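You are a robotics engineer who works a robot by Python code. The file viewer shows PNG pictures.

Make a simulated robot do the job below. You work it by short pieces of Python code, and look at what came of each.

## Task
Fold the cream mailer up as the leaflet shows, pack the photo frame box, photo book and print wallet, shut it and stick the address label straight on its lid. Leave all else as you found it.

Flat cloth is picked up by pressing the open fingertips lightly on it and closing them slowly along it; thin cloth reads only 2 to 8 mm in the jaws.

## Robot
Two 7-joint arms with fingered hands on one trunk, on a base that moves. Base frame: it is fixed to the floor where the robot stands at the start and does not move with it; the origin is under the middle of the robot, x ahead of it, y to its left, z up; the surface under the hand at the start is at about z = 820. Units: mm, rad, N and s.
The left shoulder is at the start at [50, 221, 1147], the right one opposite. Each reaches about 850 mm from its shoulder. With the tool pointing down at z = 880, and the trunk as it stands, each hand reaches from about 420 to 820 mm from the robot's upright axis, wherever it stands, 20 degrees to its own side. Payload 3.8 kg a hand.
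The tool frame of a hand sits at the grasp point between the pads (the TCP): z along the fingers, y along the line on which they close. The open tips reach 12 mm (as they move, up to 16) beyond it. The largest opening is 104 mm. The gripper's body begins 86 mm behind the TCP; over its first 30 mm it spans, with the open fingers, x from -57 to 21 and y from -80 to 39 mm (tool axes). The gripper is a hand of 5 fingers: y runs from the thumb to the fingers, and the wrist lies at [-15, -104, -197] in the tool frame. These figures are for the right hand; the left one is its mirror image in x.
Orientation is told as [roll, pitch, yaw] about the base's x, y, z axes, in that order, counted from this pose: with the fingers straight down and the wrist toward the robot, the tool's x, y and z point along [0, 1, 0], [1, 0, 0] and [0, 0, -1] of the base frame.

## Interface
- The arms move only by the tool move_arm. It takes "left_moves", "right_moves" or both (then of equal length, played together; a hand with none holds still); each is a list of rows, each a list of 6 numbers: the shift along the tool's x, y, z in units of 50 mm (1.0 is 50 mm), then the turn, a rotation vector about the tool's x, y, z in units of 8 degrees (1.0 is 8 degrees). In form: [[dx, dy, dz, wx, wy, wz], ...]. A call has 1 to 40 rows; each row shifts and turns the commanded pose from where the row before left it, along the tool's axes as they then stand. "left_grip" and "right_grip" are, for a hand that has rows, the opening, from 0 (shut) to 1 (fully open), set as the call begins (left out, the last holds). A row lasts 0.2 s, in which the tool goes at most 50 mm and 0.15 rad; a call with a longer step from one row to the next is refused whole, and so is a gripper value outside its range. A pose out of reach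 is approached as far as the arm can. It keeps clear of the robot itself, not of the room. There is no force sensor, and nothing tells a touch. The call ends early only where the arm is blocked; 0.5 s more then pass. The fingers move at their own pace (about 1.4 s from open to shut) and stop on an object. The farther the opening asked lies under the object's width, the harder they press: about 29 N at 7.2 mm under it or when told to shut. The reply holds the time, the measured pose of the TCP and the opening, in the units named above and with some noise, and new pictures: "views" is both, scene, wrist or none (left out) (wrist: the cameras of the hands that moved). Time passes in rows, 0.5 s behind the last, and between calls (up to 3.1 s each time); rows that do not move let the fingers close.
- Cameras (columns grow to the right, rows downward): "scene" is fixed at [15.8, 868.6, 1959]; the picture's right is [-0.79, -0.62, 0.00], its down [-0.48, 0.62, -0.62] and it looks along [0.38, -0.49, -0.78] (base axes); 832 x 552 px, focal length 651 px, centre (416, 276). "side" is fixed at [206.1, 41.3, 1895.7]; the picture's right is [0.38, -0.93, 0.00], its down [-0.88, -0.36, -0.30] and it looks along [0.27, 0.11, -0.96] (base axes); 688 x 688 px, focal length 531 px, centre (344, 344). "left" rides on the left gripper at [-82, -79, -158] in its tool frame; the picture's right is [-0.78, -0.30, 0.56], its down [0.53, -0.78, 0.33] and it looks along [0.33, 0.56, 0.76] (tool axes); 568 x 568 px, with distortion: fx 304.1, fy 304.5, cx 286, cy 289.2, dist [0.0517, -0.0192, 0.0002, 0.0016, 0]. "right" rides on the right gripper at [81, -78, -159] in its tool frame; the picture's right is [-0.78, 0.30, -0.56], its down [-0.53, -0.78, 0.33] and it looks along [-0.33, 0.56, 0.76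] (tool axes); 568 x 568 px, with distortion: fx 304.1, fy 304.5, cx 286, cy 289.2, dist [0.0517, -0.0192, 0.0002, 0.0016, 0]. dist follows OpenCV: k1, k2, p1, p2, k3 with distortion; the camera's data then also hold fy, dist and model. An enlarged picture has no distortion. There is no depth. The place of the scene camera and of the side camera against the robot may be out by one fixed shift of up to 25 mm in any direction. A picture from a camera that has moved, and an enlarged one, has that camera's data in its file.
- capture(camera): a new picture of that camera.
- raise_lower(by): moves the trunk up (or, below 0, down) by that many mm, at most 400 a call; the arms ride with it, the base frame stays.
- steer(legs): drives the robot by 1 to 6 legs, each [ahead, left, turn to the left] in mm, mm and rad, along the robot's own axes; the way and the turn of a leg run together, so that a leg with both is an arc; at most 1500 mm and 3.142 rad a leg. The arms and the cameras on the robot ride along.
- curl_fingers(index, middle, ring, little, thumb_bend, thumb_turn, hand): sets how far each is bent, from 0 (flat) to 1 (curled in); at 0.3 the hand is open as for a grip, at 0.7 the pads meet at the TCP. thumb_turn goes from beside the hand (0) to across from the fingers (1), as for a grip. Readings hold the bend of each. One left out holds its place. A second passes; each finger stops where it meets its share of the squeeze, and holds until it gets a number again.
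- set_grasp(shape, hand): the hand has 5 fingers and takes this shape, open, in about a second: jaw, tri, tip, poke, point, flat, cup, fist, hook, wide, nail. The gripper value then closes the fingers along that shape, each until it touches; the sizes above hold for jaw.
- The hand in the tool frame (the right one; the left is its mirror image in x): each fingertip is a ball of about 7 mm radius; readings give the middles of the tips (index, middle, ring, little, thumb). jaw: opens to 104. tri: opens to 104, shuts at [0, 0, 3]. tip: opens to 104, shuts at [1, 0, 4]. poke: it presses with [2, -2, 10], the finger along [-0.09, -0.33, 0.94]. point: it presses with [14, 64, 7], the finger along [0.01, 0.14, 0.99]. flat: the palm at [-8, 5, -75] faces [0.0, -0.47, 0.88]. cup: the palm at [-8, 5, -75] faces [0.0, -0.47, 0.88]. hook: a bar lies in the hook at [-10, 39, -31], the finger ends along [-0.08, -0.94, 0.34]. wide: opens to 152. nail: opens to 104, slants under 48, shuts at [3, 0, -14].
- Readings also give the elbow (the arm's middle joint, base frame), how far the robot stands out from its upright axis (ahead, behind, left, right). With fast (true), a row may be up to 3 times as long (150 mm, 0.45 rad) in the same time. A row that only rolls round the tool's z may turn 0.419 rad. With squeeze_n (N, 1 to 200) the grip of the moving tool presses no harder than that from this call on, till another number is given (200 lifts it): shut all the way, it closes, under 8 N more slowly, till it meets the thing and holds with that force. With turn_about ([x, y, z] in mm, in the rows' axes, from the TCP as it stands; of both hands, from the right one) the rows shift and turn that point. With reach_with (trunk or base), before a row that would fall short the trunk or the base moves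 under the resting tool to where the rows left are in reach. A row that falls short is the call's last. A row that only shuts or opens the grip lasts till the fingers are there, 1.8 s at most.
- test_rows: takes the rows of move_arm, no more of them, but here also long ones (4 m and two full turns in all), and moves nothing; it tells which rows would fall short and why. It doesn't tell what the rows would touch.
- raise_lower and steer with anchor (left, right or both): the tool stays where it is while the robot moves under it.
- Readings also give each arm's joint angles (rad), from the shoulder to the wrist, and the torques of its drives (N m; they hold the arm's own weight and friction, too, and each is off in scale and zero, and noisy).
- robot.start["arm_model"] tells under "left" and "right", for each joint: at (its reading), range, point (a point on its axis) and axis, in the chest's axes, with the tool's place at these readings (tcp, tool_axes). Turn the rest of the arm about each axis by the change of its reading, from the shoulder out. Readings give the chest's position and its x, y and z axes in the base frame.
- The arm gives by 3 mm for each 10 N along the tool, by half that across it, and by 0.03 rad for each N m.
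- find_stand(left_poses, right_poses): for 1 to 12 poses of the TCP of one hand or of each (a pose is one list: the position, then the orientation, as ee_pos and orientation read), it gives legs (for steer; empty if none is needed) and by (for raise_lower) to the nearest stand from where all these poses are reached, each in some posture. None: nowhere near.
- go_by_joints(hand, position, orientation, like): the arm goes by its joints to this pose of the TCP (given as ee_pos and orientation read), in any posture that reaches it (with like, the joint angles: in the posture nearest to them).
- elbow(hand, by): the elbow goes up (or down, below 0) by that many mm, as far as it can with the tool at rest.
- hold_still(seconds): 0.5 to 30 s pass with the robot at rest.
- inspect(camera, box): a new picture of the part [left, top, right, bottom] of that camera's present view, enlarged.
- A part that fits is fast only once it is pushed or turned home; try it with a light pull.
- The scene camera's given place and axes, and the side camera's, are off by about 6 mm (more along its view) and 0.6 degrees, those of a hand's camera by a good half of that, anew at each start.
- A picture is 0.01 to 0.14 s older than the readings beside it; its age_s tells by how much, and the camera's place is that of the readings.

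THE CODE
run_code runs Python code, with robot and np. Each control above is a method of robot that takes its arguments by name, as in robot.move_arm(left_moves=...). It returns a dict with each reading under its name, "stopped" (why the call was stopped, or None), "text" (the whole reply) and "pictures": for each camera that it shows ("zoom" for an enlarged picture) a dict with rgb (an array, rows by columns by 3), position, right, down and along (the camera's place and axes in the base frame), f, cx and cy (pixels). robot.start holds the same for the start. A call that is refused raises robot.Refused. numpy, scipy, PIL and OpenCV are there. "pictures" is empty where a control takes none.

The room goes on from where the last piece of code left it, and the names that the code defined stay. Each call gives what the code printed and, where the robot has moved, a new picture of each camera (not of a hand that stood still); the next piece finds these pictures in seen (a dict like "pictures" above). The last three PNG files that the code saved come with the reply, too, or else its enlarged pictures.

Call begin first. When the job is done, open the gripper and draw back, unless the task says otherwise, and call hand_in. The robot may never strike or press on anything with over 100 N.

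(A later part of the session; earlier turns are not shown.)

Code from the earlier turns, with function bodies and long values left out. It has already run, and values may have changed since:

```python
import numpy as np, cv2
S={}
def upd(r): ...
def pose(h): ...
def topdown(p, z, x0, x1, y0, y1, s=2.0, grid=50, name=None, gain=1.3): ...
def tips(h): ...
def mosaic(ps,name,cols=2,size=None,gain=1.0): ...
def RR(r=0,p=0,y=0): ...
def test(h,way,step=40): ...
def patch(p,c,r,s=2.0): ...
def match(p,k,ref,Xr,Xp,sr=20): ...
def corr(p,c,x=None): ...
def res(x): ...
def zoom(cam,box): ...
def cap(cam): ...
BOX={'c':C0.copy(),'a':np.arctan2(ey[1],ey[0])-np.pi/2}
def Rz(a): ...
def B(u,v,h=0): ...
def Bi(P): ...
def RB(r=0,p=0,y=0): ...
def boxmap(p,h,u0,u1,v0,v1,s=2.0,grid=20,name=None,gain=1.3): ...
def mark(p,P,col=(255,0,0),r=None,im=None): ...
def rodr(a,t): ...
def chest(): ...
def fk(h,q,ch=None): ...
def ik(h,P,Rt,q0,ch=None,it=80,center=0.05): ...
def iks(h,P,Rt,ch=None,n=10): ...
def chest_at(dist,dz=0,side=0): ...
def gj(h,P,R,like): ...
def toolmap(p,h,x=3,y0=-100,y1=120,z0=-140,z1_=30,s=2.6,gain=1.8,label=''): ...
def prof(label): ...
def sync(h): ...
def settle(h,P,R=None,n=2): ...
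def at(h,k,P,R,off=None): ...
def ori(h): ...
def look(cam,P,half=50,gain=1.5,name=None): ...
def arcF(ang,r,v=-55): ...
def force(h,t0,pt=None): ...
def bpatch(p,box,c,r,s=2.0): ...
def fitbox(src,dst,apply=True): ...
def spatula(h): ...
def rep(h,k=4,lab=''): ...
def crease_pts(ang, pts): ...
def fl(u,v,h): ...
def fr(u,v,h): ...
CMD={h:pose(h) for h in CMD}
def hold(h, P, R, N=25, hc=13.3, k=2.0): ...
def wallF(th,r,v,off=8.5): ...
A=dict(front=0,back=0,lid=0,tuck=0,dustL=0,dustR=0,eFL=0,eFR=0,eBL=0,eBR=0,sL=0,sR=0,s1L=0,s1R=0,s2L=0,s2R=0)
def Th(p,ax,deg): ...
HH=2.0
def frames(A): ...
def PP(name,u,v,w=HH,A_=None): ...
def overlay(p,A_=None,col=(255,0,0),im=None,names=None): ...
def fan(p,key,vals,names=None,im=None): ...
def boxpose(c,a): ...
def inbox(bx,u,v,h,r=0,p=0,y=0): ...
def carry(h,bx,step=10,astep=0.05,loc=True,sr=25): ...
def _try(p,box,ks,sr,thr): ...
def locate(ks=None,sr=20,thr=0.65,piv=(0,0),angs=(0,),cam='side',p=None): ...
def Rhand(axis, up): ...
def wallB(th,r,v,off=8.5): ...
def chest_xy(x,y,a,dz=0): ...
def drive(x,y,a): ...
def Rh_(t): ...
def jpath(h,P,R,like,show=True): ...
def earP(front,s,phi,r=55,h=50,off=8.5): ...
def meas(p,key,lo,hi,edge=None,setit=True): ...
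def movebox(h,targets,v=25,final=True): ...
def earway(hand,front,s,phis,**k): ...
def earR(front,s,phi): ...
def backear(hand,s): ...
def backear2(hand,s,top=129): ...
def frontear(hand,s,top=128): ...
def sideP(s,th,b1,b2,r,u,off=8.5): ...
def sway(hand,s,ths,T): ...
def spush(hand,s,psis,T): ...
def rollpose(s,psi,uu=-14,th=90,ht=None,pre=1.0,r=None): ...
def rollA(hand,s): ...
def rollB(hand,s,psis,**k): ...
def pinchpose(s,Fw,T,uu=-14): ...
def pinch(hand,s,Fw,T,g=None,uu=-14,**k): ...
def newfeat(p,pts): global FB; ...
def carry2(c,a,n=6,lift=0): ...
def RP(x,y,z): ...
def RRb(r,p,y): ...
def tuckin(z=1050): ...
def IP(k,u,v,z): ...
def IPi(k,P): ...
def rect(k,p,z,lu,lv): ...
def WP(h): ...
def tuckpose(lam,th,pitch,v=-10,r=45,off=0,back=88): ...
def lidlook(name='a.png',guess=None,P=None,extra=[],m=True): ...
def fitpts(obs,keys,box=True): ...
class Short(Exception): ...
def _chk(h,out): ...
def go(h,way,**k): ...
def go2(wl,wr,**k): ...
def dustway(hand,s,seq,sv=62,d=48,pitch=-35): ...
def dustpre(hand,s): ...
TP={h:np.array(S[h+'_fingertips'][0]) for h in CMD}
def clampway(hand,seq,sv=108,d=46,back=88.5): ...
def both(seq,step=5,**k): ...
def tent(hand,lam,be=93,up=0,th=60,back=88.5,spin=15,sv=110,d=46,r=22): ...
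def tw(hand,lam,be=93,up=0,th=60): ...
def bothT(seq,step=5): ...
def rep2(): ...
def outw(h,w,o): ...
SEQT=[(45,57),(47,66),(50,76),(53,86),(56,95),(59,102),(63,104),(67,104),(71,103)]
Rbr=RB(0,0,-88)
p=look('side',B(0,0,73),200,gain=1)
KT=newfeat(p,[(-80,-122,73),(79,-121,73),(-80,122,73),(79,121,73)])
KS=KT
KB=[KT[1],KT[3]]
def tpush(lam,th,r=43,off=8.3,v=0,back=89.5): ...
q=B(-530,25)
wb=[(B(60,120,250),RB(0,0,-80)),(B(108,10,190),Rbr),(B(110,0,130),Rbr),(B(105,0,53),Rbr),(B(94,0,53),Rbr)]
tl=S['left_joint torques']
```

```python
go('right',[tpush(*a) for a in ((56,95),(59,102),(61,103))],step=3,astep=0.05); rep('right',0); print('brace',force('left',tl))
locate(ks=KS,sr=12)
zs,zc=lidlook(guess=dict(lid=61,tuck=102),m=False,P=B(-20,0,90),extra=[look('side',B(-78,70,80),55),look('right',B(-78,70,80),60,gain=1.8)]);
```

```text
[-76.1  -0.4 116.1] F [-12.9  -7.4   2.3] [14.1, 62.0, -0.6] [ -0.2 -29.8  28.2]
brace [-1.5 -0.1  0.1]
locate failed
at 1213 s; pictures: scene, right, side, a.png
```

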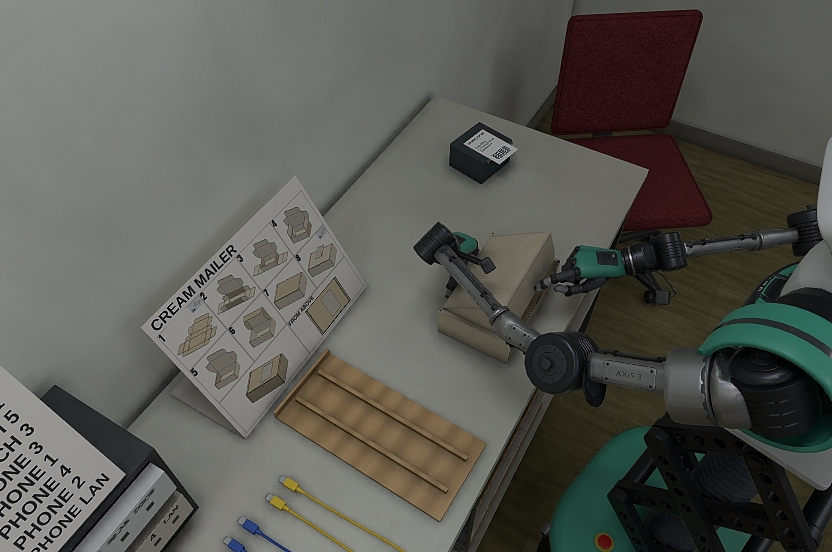

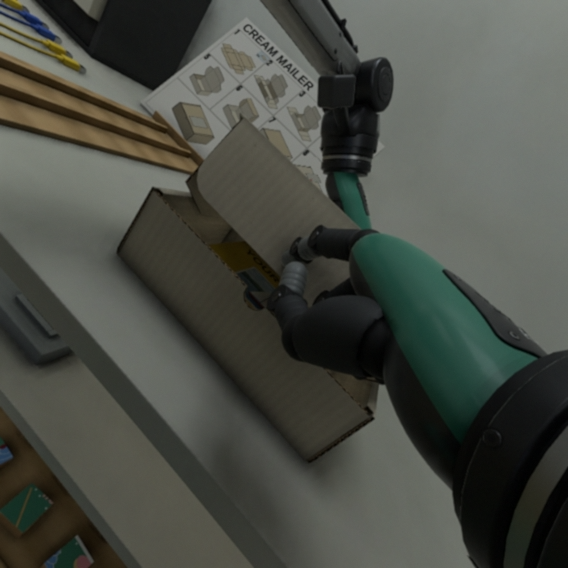

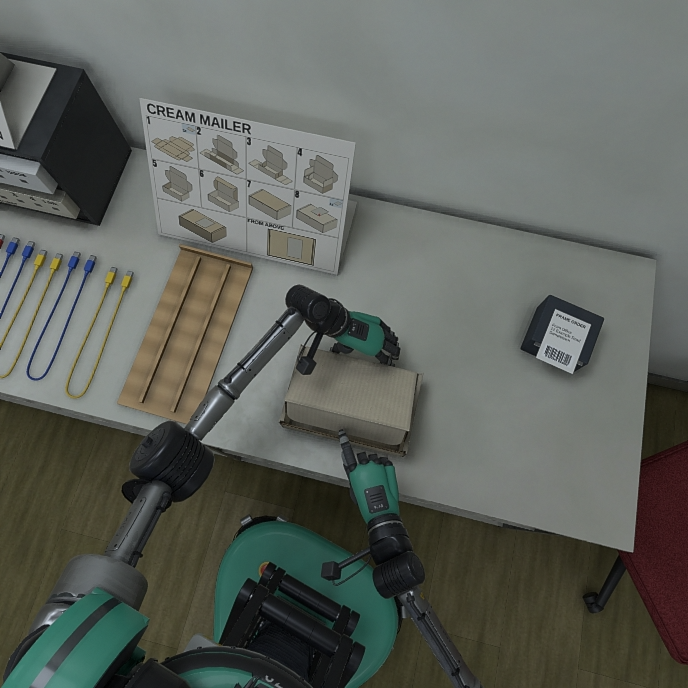

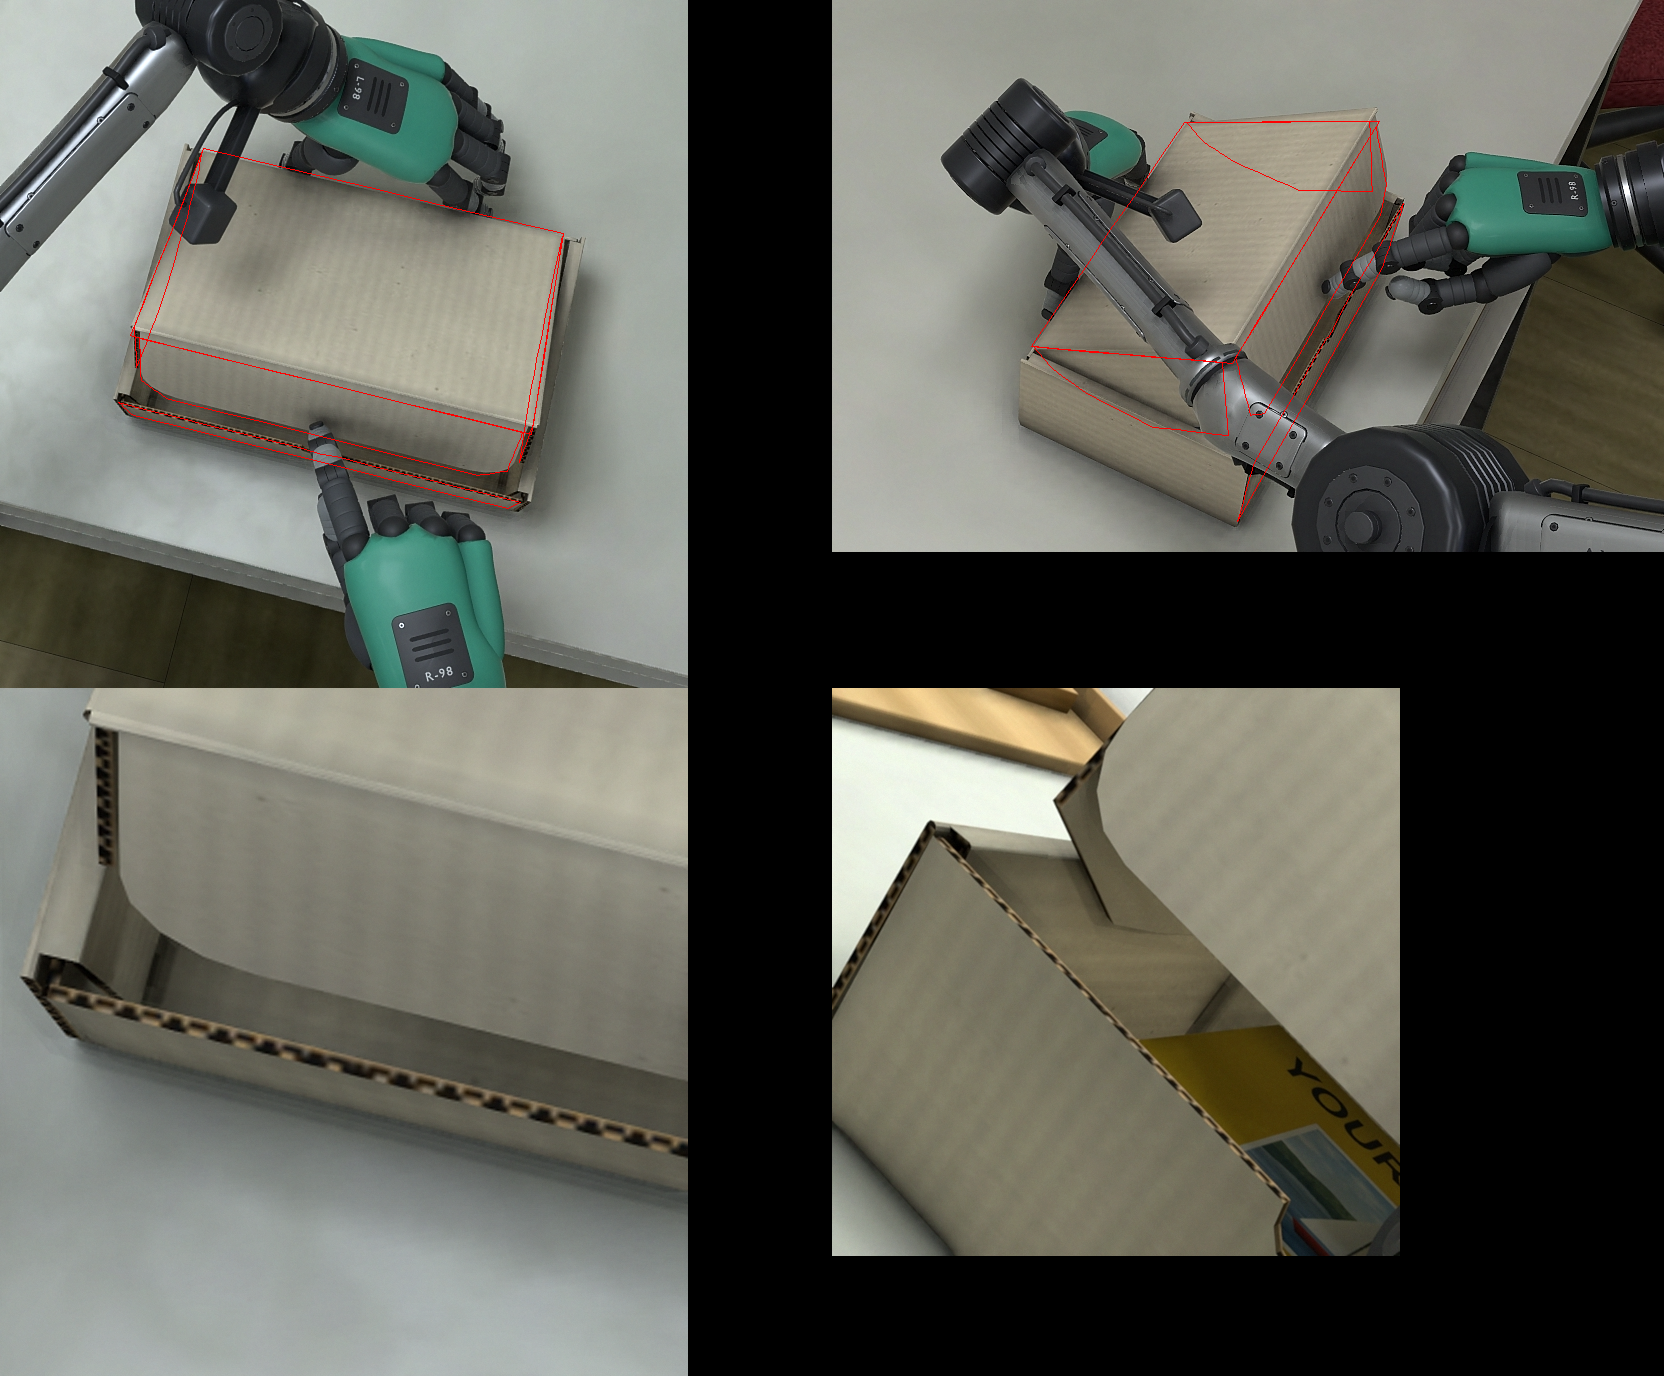

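```python
fitpts([(zs,(134,326),'lid',306,112),(zs,(536,425),'lid',306,-112),(zc,(1375-832,109),'lid',306,-112),(zs,(170,398),'tuck',373,85),(zs,(484,473),'tuck',373,-85),(zs,(120,402),'front',-152,120),(zs,(526,503),'front',-152,-120),(zc,(1402-832,202),'front',-152,-120)],['lid','tuck'])
q=np.linalg.inv(frames(A)['tuck'])@np.r_[Bi(tips('right')[0]),1]; print('ball in tuck frame',q, 'tip',Bi(PP('tuck',373,0)))
rr=q[0]-306; oo=HH-q[2]; l0=A['lid']; th0=A['tuck']
d0=CMD['right'][0]-tpush(l0,th0,r=rr,off=oo)[0]; print(d0)
def tp2(lam,th,r): P,R=tpush(lam,th,r=r,off=oo); return P+d0,R
go('right',[tp2(62,th0-1,rr+1),tp2(65,th0-1.5,rr+1.5),tp2(67.5,th0-2,rr+2)],step=2.5,astep=0.05); rep('right',0)
zs,zc=lidlook(guess=dict(lid=67.5,tuck=th0-2),m=False,P=B(-20,0,90),extra=[look('side',B(-78,30,80),55),look('right',B(-78,40,80),60,gain=1.8)]);
```

```text
{'lid': 57.9, 'tuck': 100.5} box [404.3 108.6] 7.91 res [ 0.5  1.5  0.8  8.9 15.2  1.   3.2  1.8]
ball in tuck frame [354.8   0.9  -6.9   1. ] tip [-75.3   0.   95.9]
[ 2.2  2.1 -5.9]
 [-81.6   1.1  82.3] F [-18.9  -8.6   6.1] [13.6, 63.3, 0.9] [ -0.2 -29.6  28.2]
at 1216 s; pictures: scene, right, side, a.png
```

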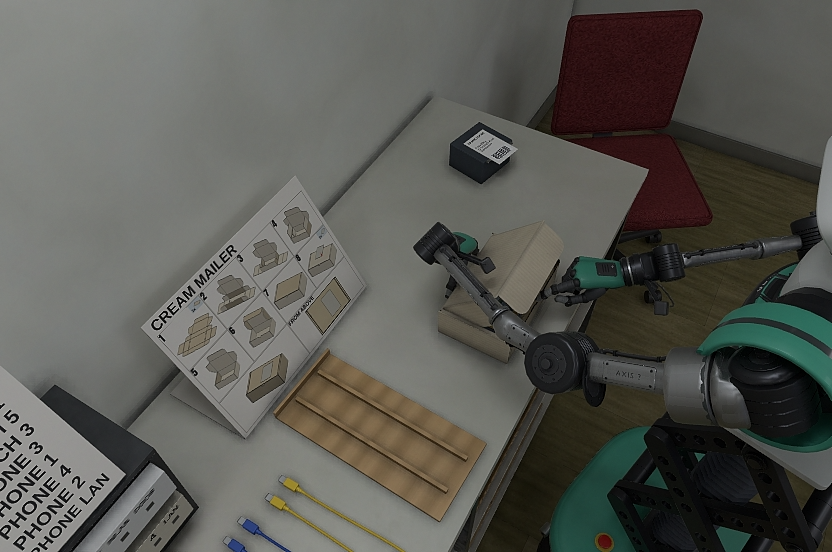

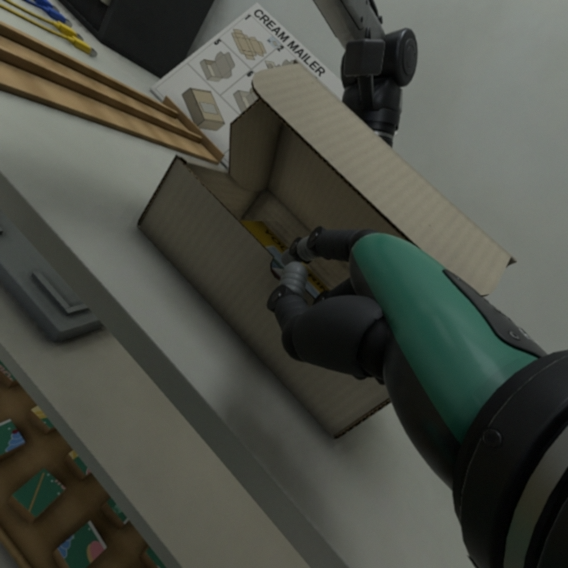

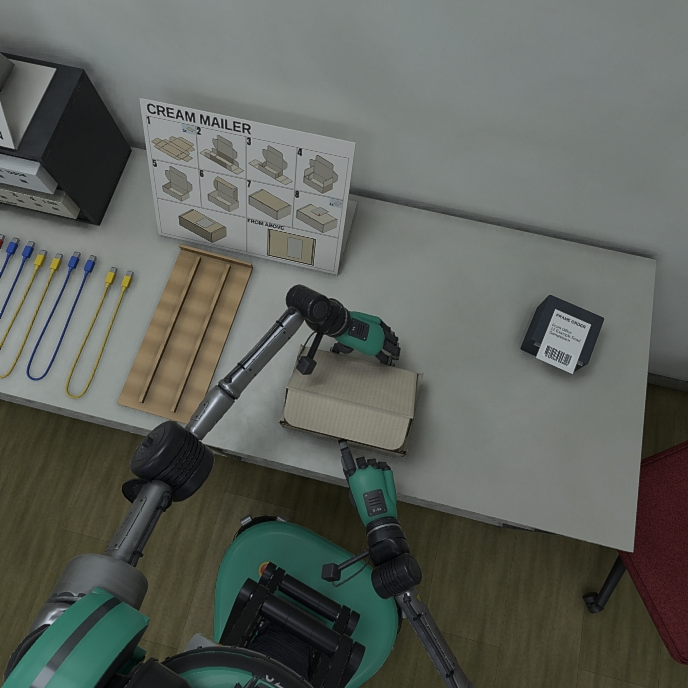

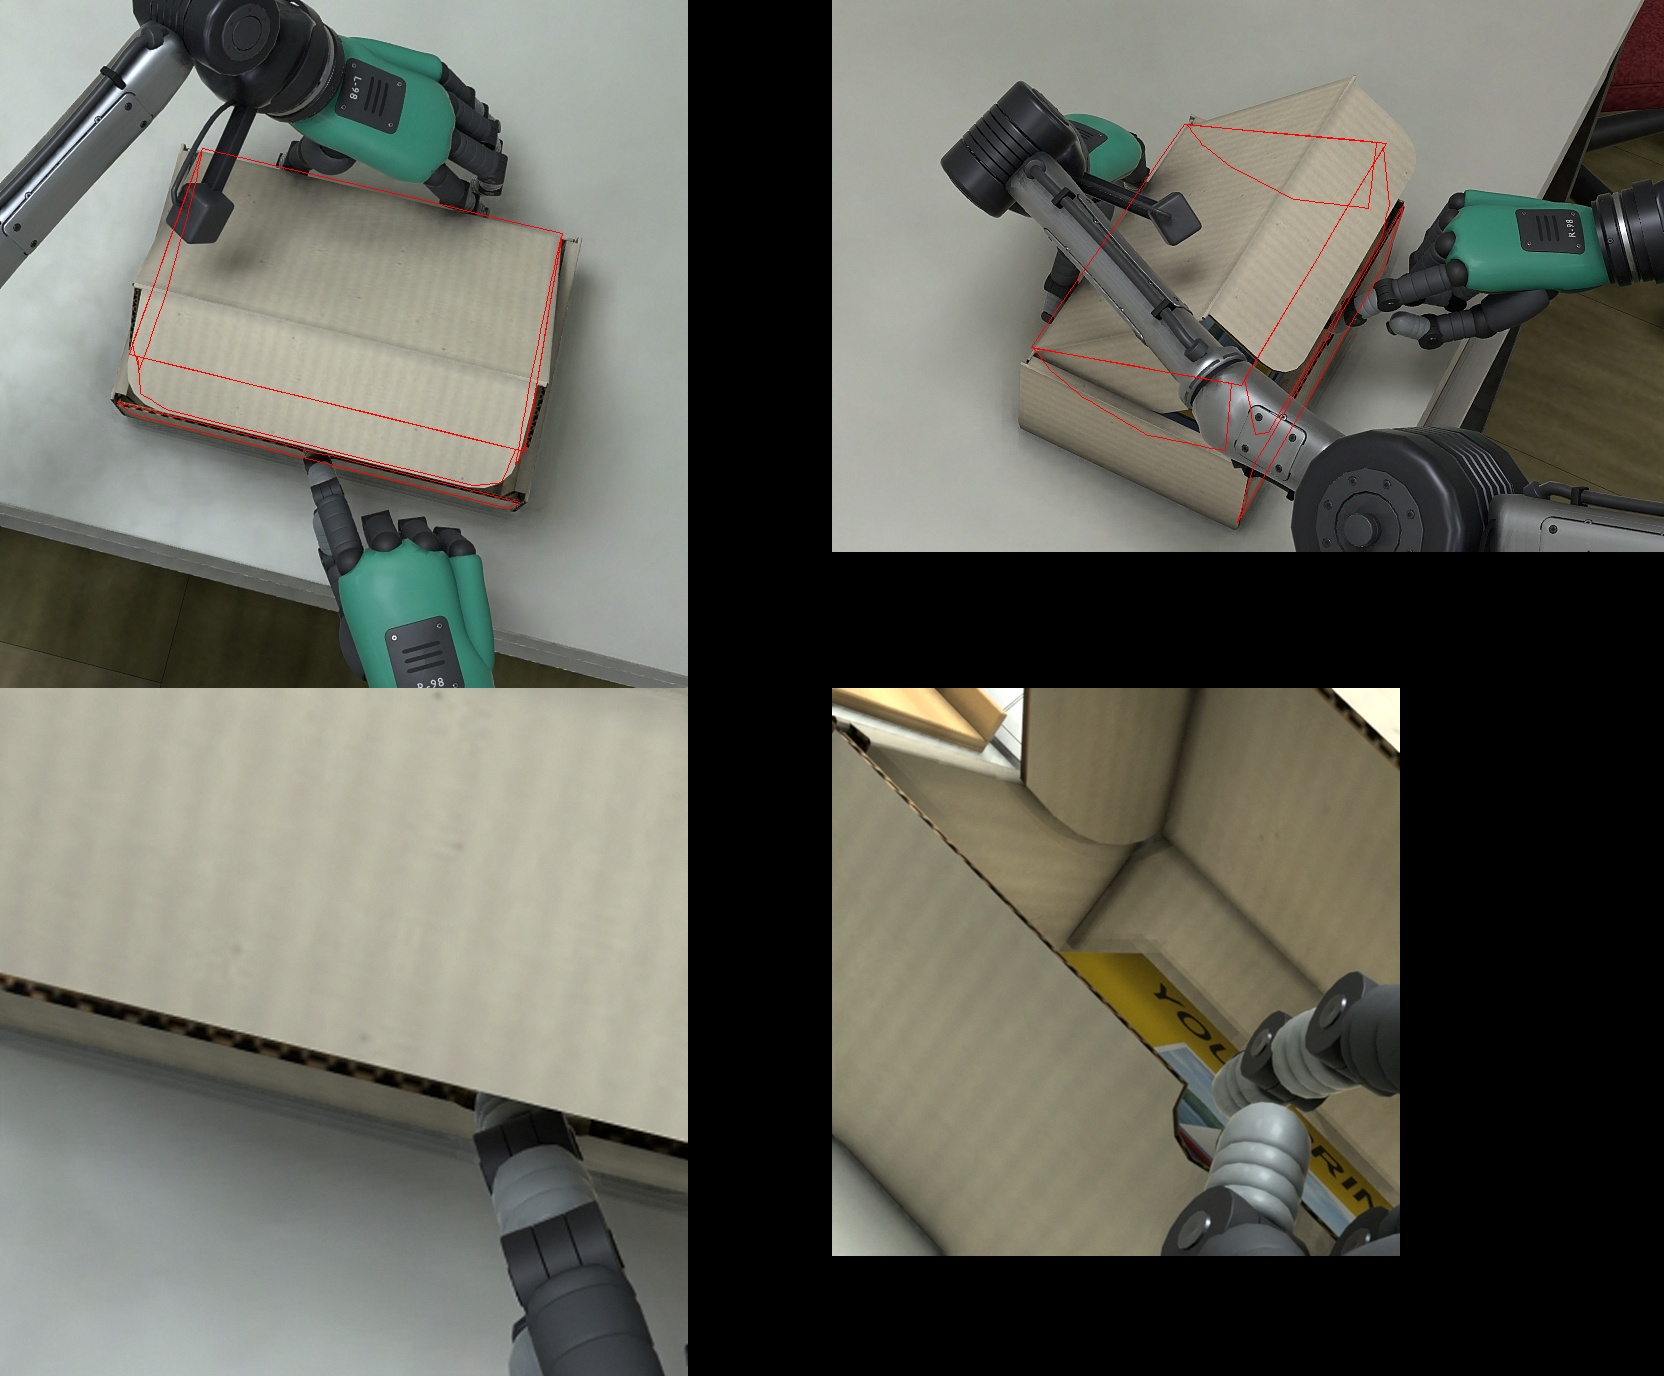

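```python
go('right',(CMD['right'][0]+Rz(BOX['a'])@[-35,-8,12],None),step=8)
w_=(B(-130,-60,230),RB(0,-12,20)); print(test('right',w_)[:80]); go('right',w_,step=18)
upd(robot.set_grasp(shape='jaw',hand='right')); upd(robot.hold_still(seconds=1.0))
zs=look('side',B(-20,0,90),200); zc=look('scene',B(-20,0,90),180)
A.update(lid=47,tuck=66)
fitpts([(zs,(136,285),'lid',306,112),(zs,(547,384),'lid',306,-112),(zc,(1354-832,76),'lid',306,-112),(zc,(1210-832,316),'lid',306,110),(zs,(119,402),'front',-152,120),(zs,(522,503),'front',-152,-120),(zc,(1402-832,203),'front',-152,-120)],['lid'])
def tgrip(lam,th,r=38,sb=26,off=8.0,up=0,back=89.5,v=8):
    A_={**A,'back':back,'lid':lam,'tuck':th}
    T=Bi(PP('tuck',306+r,0,HH-off-up,A_)); F=Bi(PP('lid',306-sb,0,HH-off-up,A_)); d=F-T; L=np.linalg.norm(d); el=np.degrees(np.arctan2(d[2],d[0]))
    R=RB(0,-el,0); M=(F+T)/2; return (B(M[0],v,M[2])-R@[0,0,3.3],R),float((L/2-7)/52),el
SEQG=[(47,66),(50,76),(54,88),(57,97),(60,102),(64,102),(68,101),(72,100)]
for a in SEQG: (P,R),g,el=tgrip(*a,v=0); print(a,Bi(P),round(g,2),round(el))
print(test('right',[tgrip(47,66,up=25,v=0)[0]]+[tgrip(*a,v=0)[0] for a in SEQG])[:300].split('\n')[0])
lidlook(m=False,P=B(-20,0,90));
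```

```text
every row is in reach
right fingertips at the last pose, as now bent (base frame
{'lid': 47.0} box [404.6 108. ] 8.19 res [0.7 1.2 1.2 4.1 1.4 1.6 1.3]
(47, 66) [-38.7  -0.  174.7] 0.47 -5
(50, 76) [-43.    0.  165.1] 0.45 4
(54, 88) [-47.2   0.  152.9] 0.42 16
(57, 97) [-49.2  -0.  143.9] 0.4 24
(60, 102) [-51.3  -0.  136.1] 0.38 31
(64, 102) [-55.3  -0.  126.8] 0.38 35
(68, 101) [-58.8   0.  117.4] 0.38 38
(72, 100) [-61.7   0.  107.8] 0.39 41
every row is in reach
at 1222 s; pictures: scene, right, side, a.png
```

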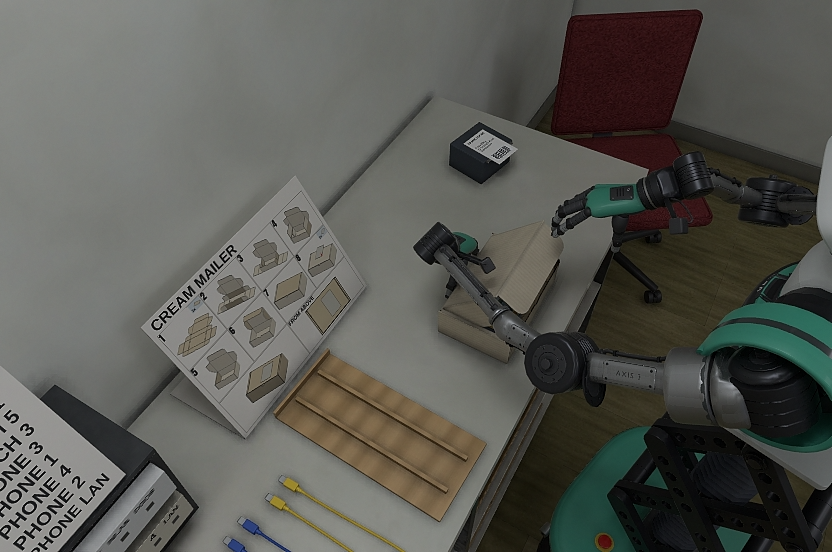

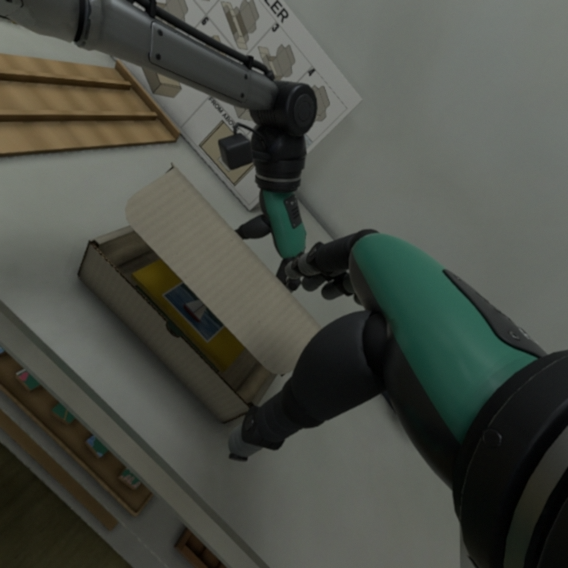

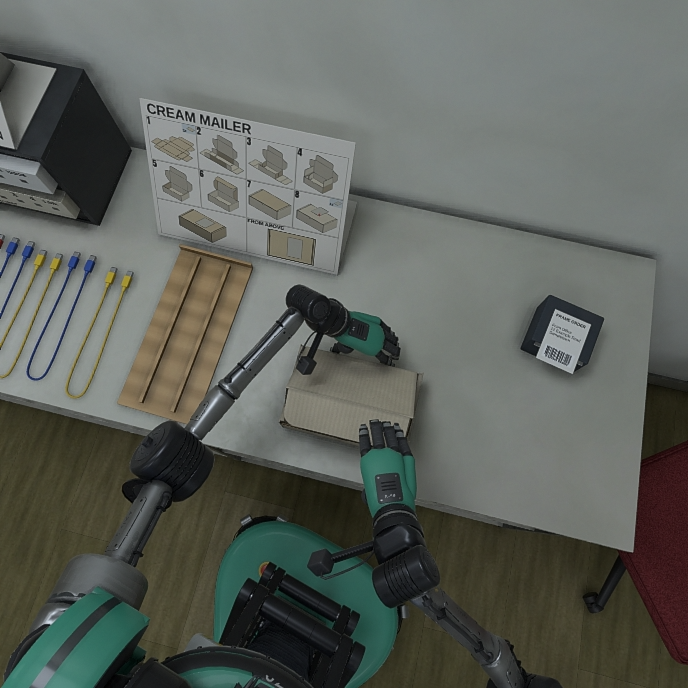

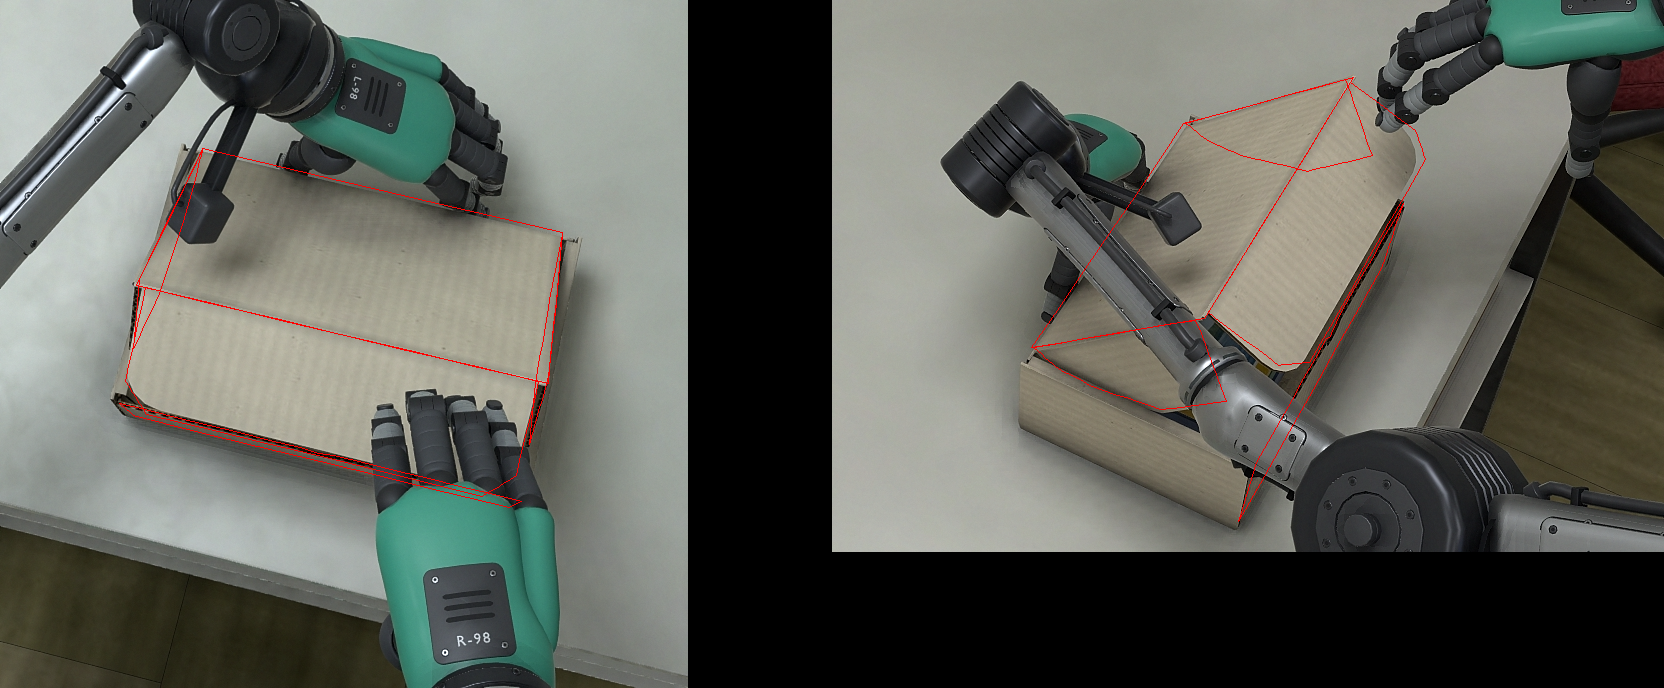

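```python
(P,R),g,el=tgrip(47,70,v=0)
go('right',[(P+[0,0,55],R)],grip=g+0.03,step=15,hold=3); go('right',(P+[0,0,14],R),step=10); settle('right',P+[0,0,14],R)
def tg(seq,**k):
    for a in seq:
        w,g,el=tgrip(*a,v=0,**k); go('right',w,grip=g,step=4,astep=0.05); tp=Bi(tips('right')); print(a,'g %.2f'%g,'idx',tp[0],'th',tp[4],'tcp err',Bi(pose('right')[0])-Bi(w[0]))
tg([(48,72),(52,82),(56,92),(60,100),(62,102)])
zs,zc=lidlook(guess=dict(lid=62,tuck=101),m=False,P=B(-20,0,90),extra=[look('side',B(-78,70,80),55),look('right',B(-78,70,80),60,gain=1.8)]);
```

```text
(48, 72) g 0.46 idx [ -7.3   6.6 168.1] th [-70.2   0.6 169.2] tcp err [1.9 0.7 1.8]
(52, 82) g 0.44 idx [-14.6   6.4 162.1] th [-74.1   0.1 151.7] tcp err [ 0.7 -0.4  1.5]
(56, 92) g 0.41 idx [-20.7   6.6 153.5] th [-75.8   0.1 133.9] tcp err [ 0.7 -0.4  0.4]
(60, 100) g 0.39 idx [-26.1   6.1 149.2] th [-74.8   0.3 122.2] tcp err [ 0.8 -0.4  2.5]
(62, 102) g 0.38 idx [-29.3   6.3 144.7] th [-75.1  -0.2 115.5] tcp err [-0.1 -0.2  1.5]
at 1233 s; pictures: scene, right, side, a.png
```

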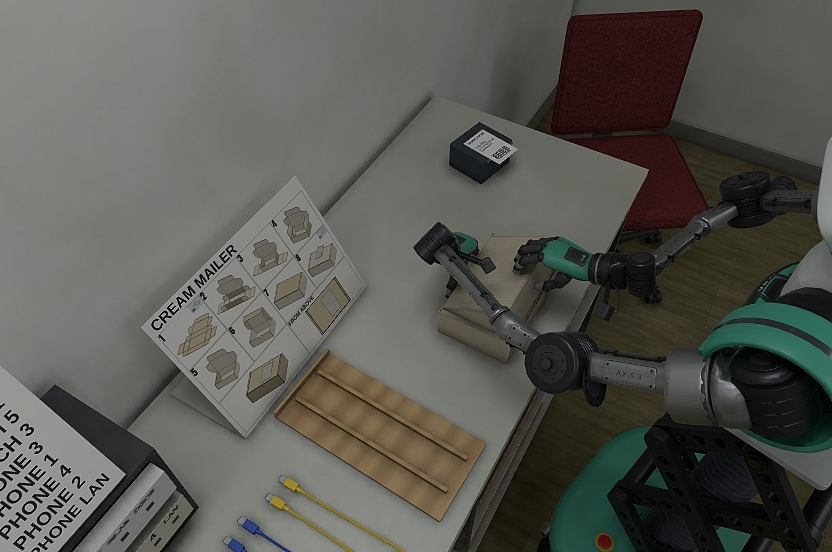

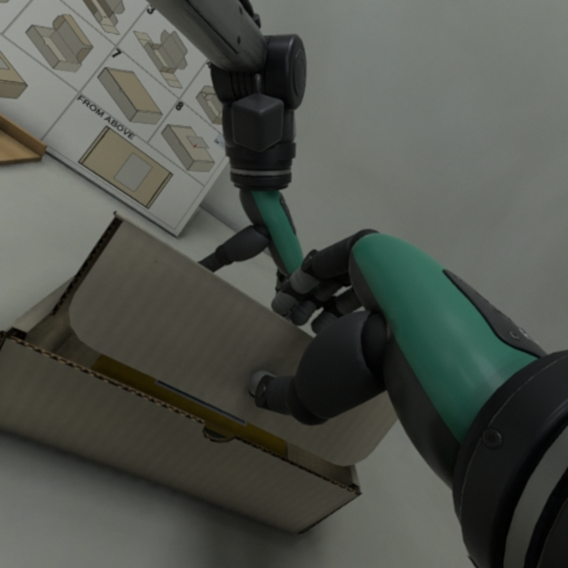

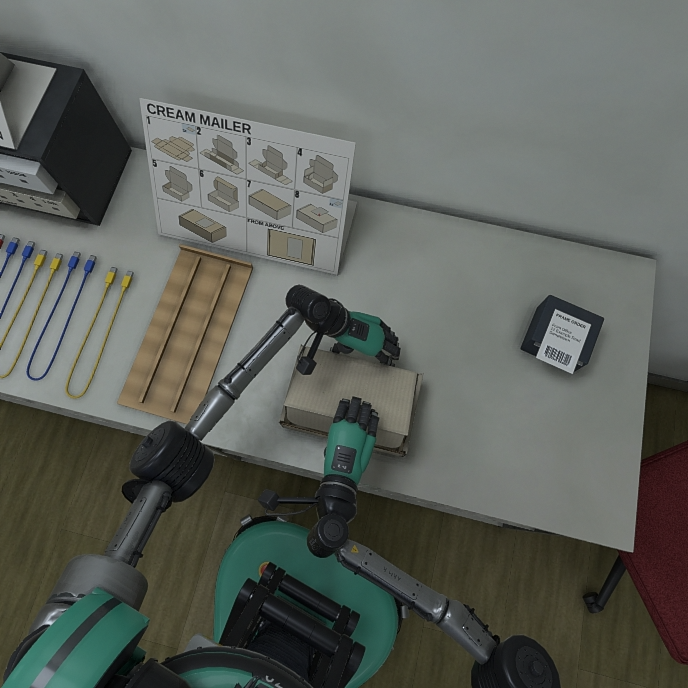

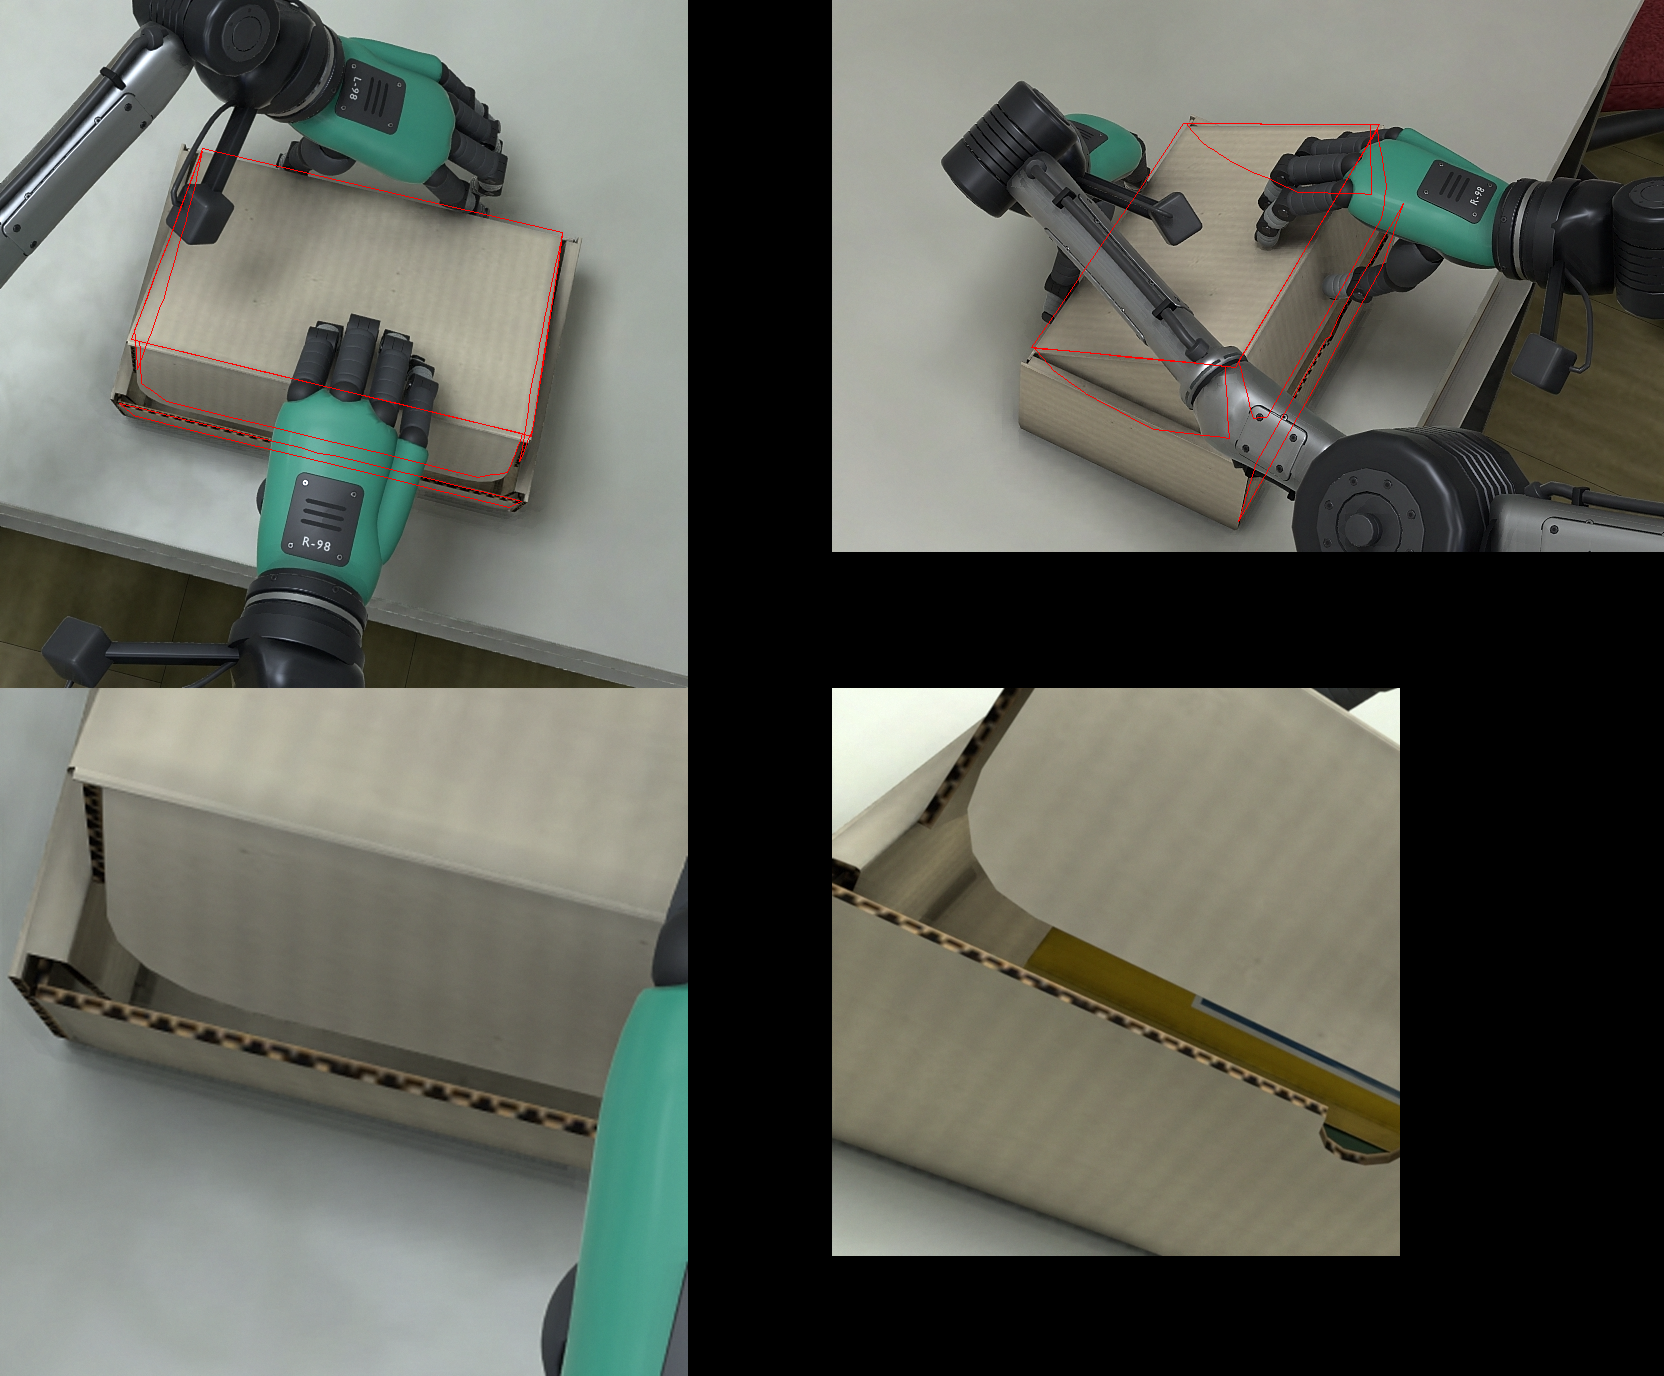

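```python
tg([(65,102.5),(68,102),(71.5,101)])
zs,zc=lidlook(guess=dict(lid=71.5,tuck=100),m=False,P=B(-20,0,90),extra=[look('side',B(-78,70,80),55),cap('right')]);
```

```text
(65, 102.5) g 0.38 idx [-33.7   6.2 138.6] th [-79.4  -0.2 106.7] tcp err [-1.1 -0.3  1.1]
(68, 102) g 0.38 idx [-36.    6.9 133.2] th [-79.3   0.5  99.4] tcp err [-0.3  0.3  1.9]
(71.5, 101) g 0.38 idx [-38.2   5.2 125.4] th [-80.1  -0.6  90.9] tcp err [ 0.4 -0.9  2.8]
at 1236 s; pictures: scene, right, side, a.png
```

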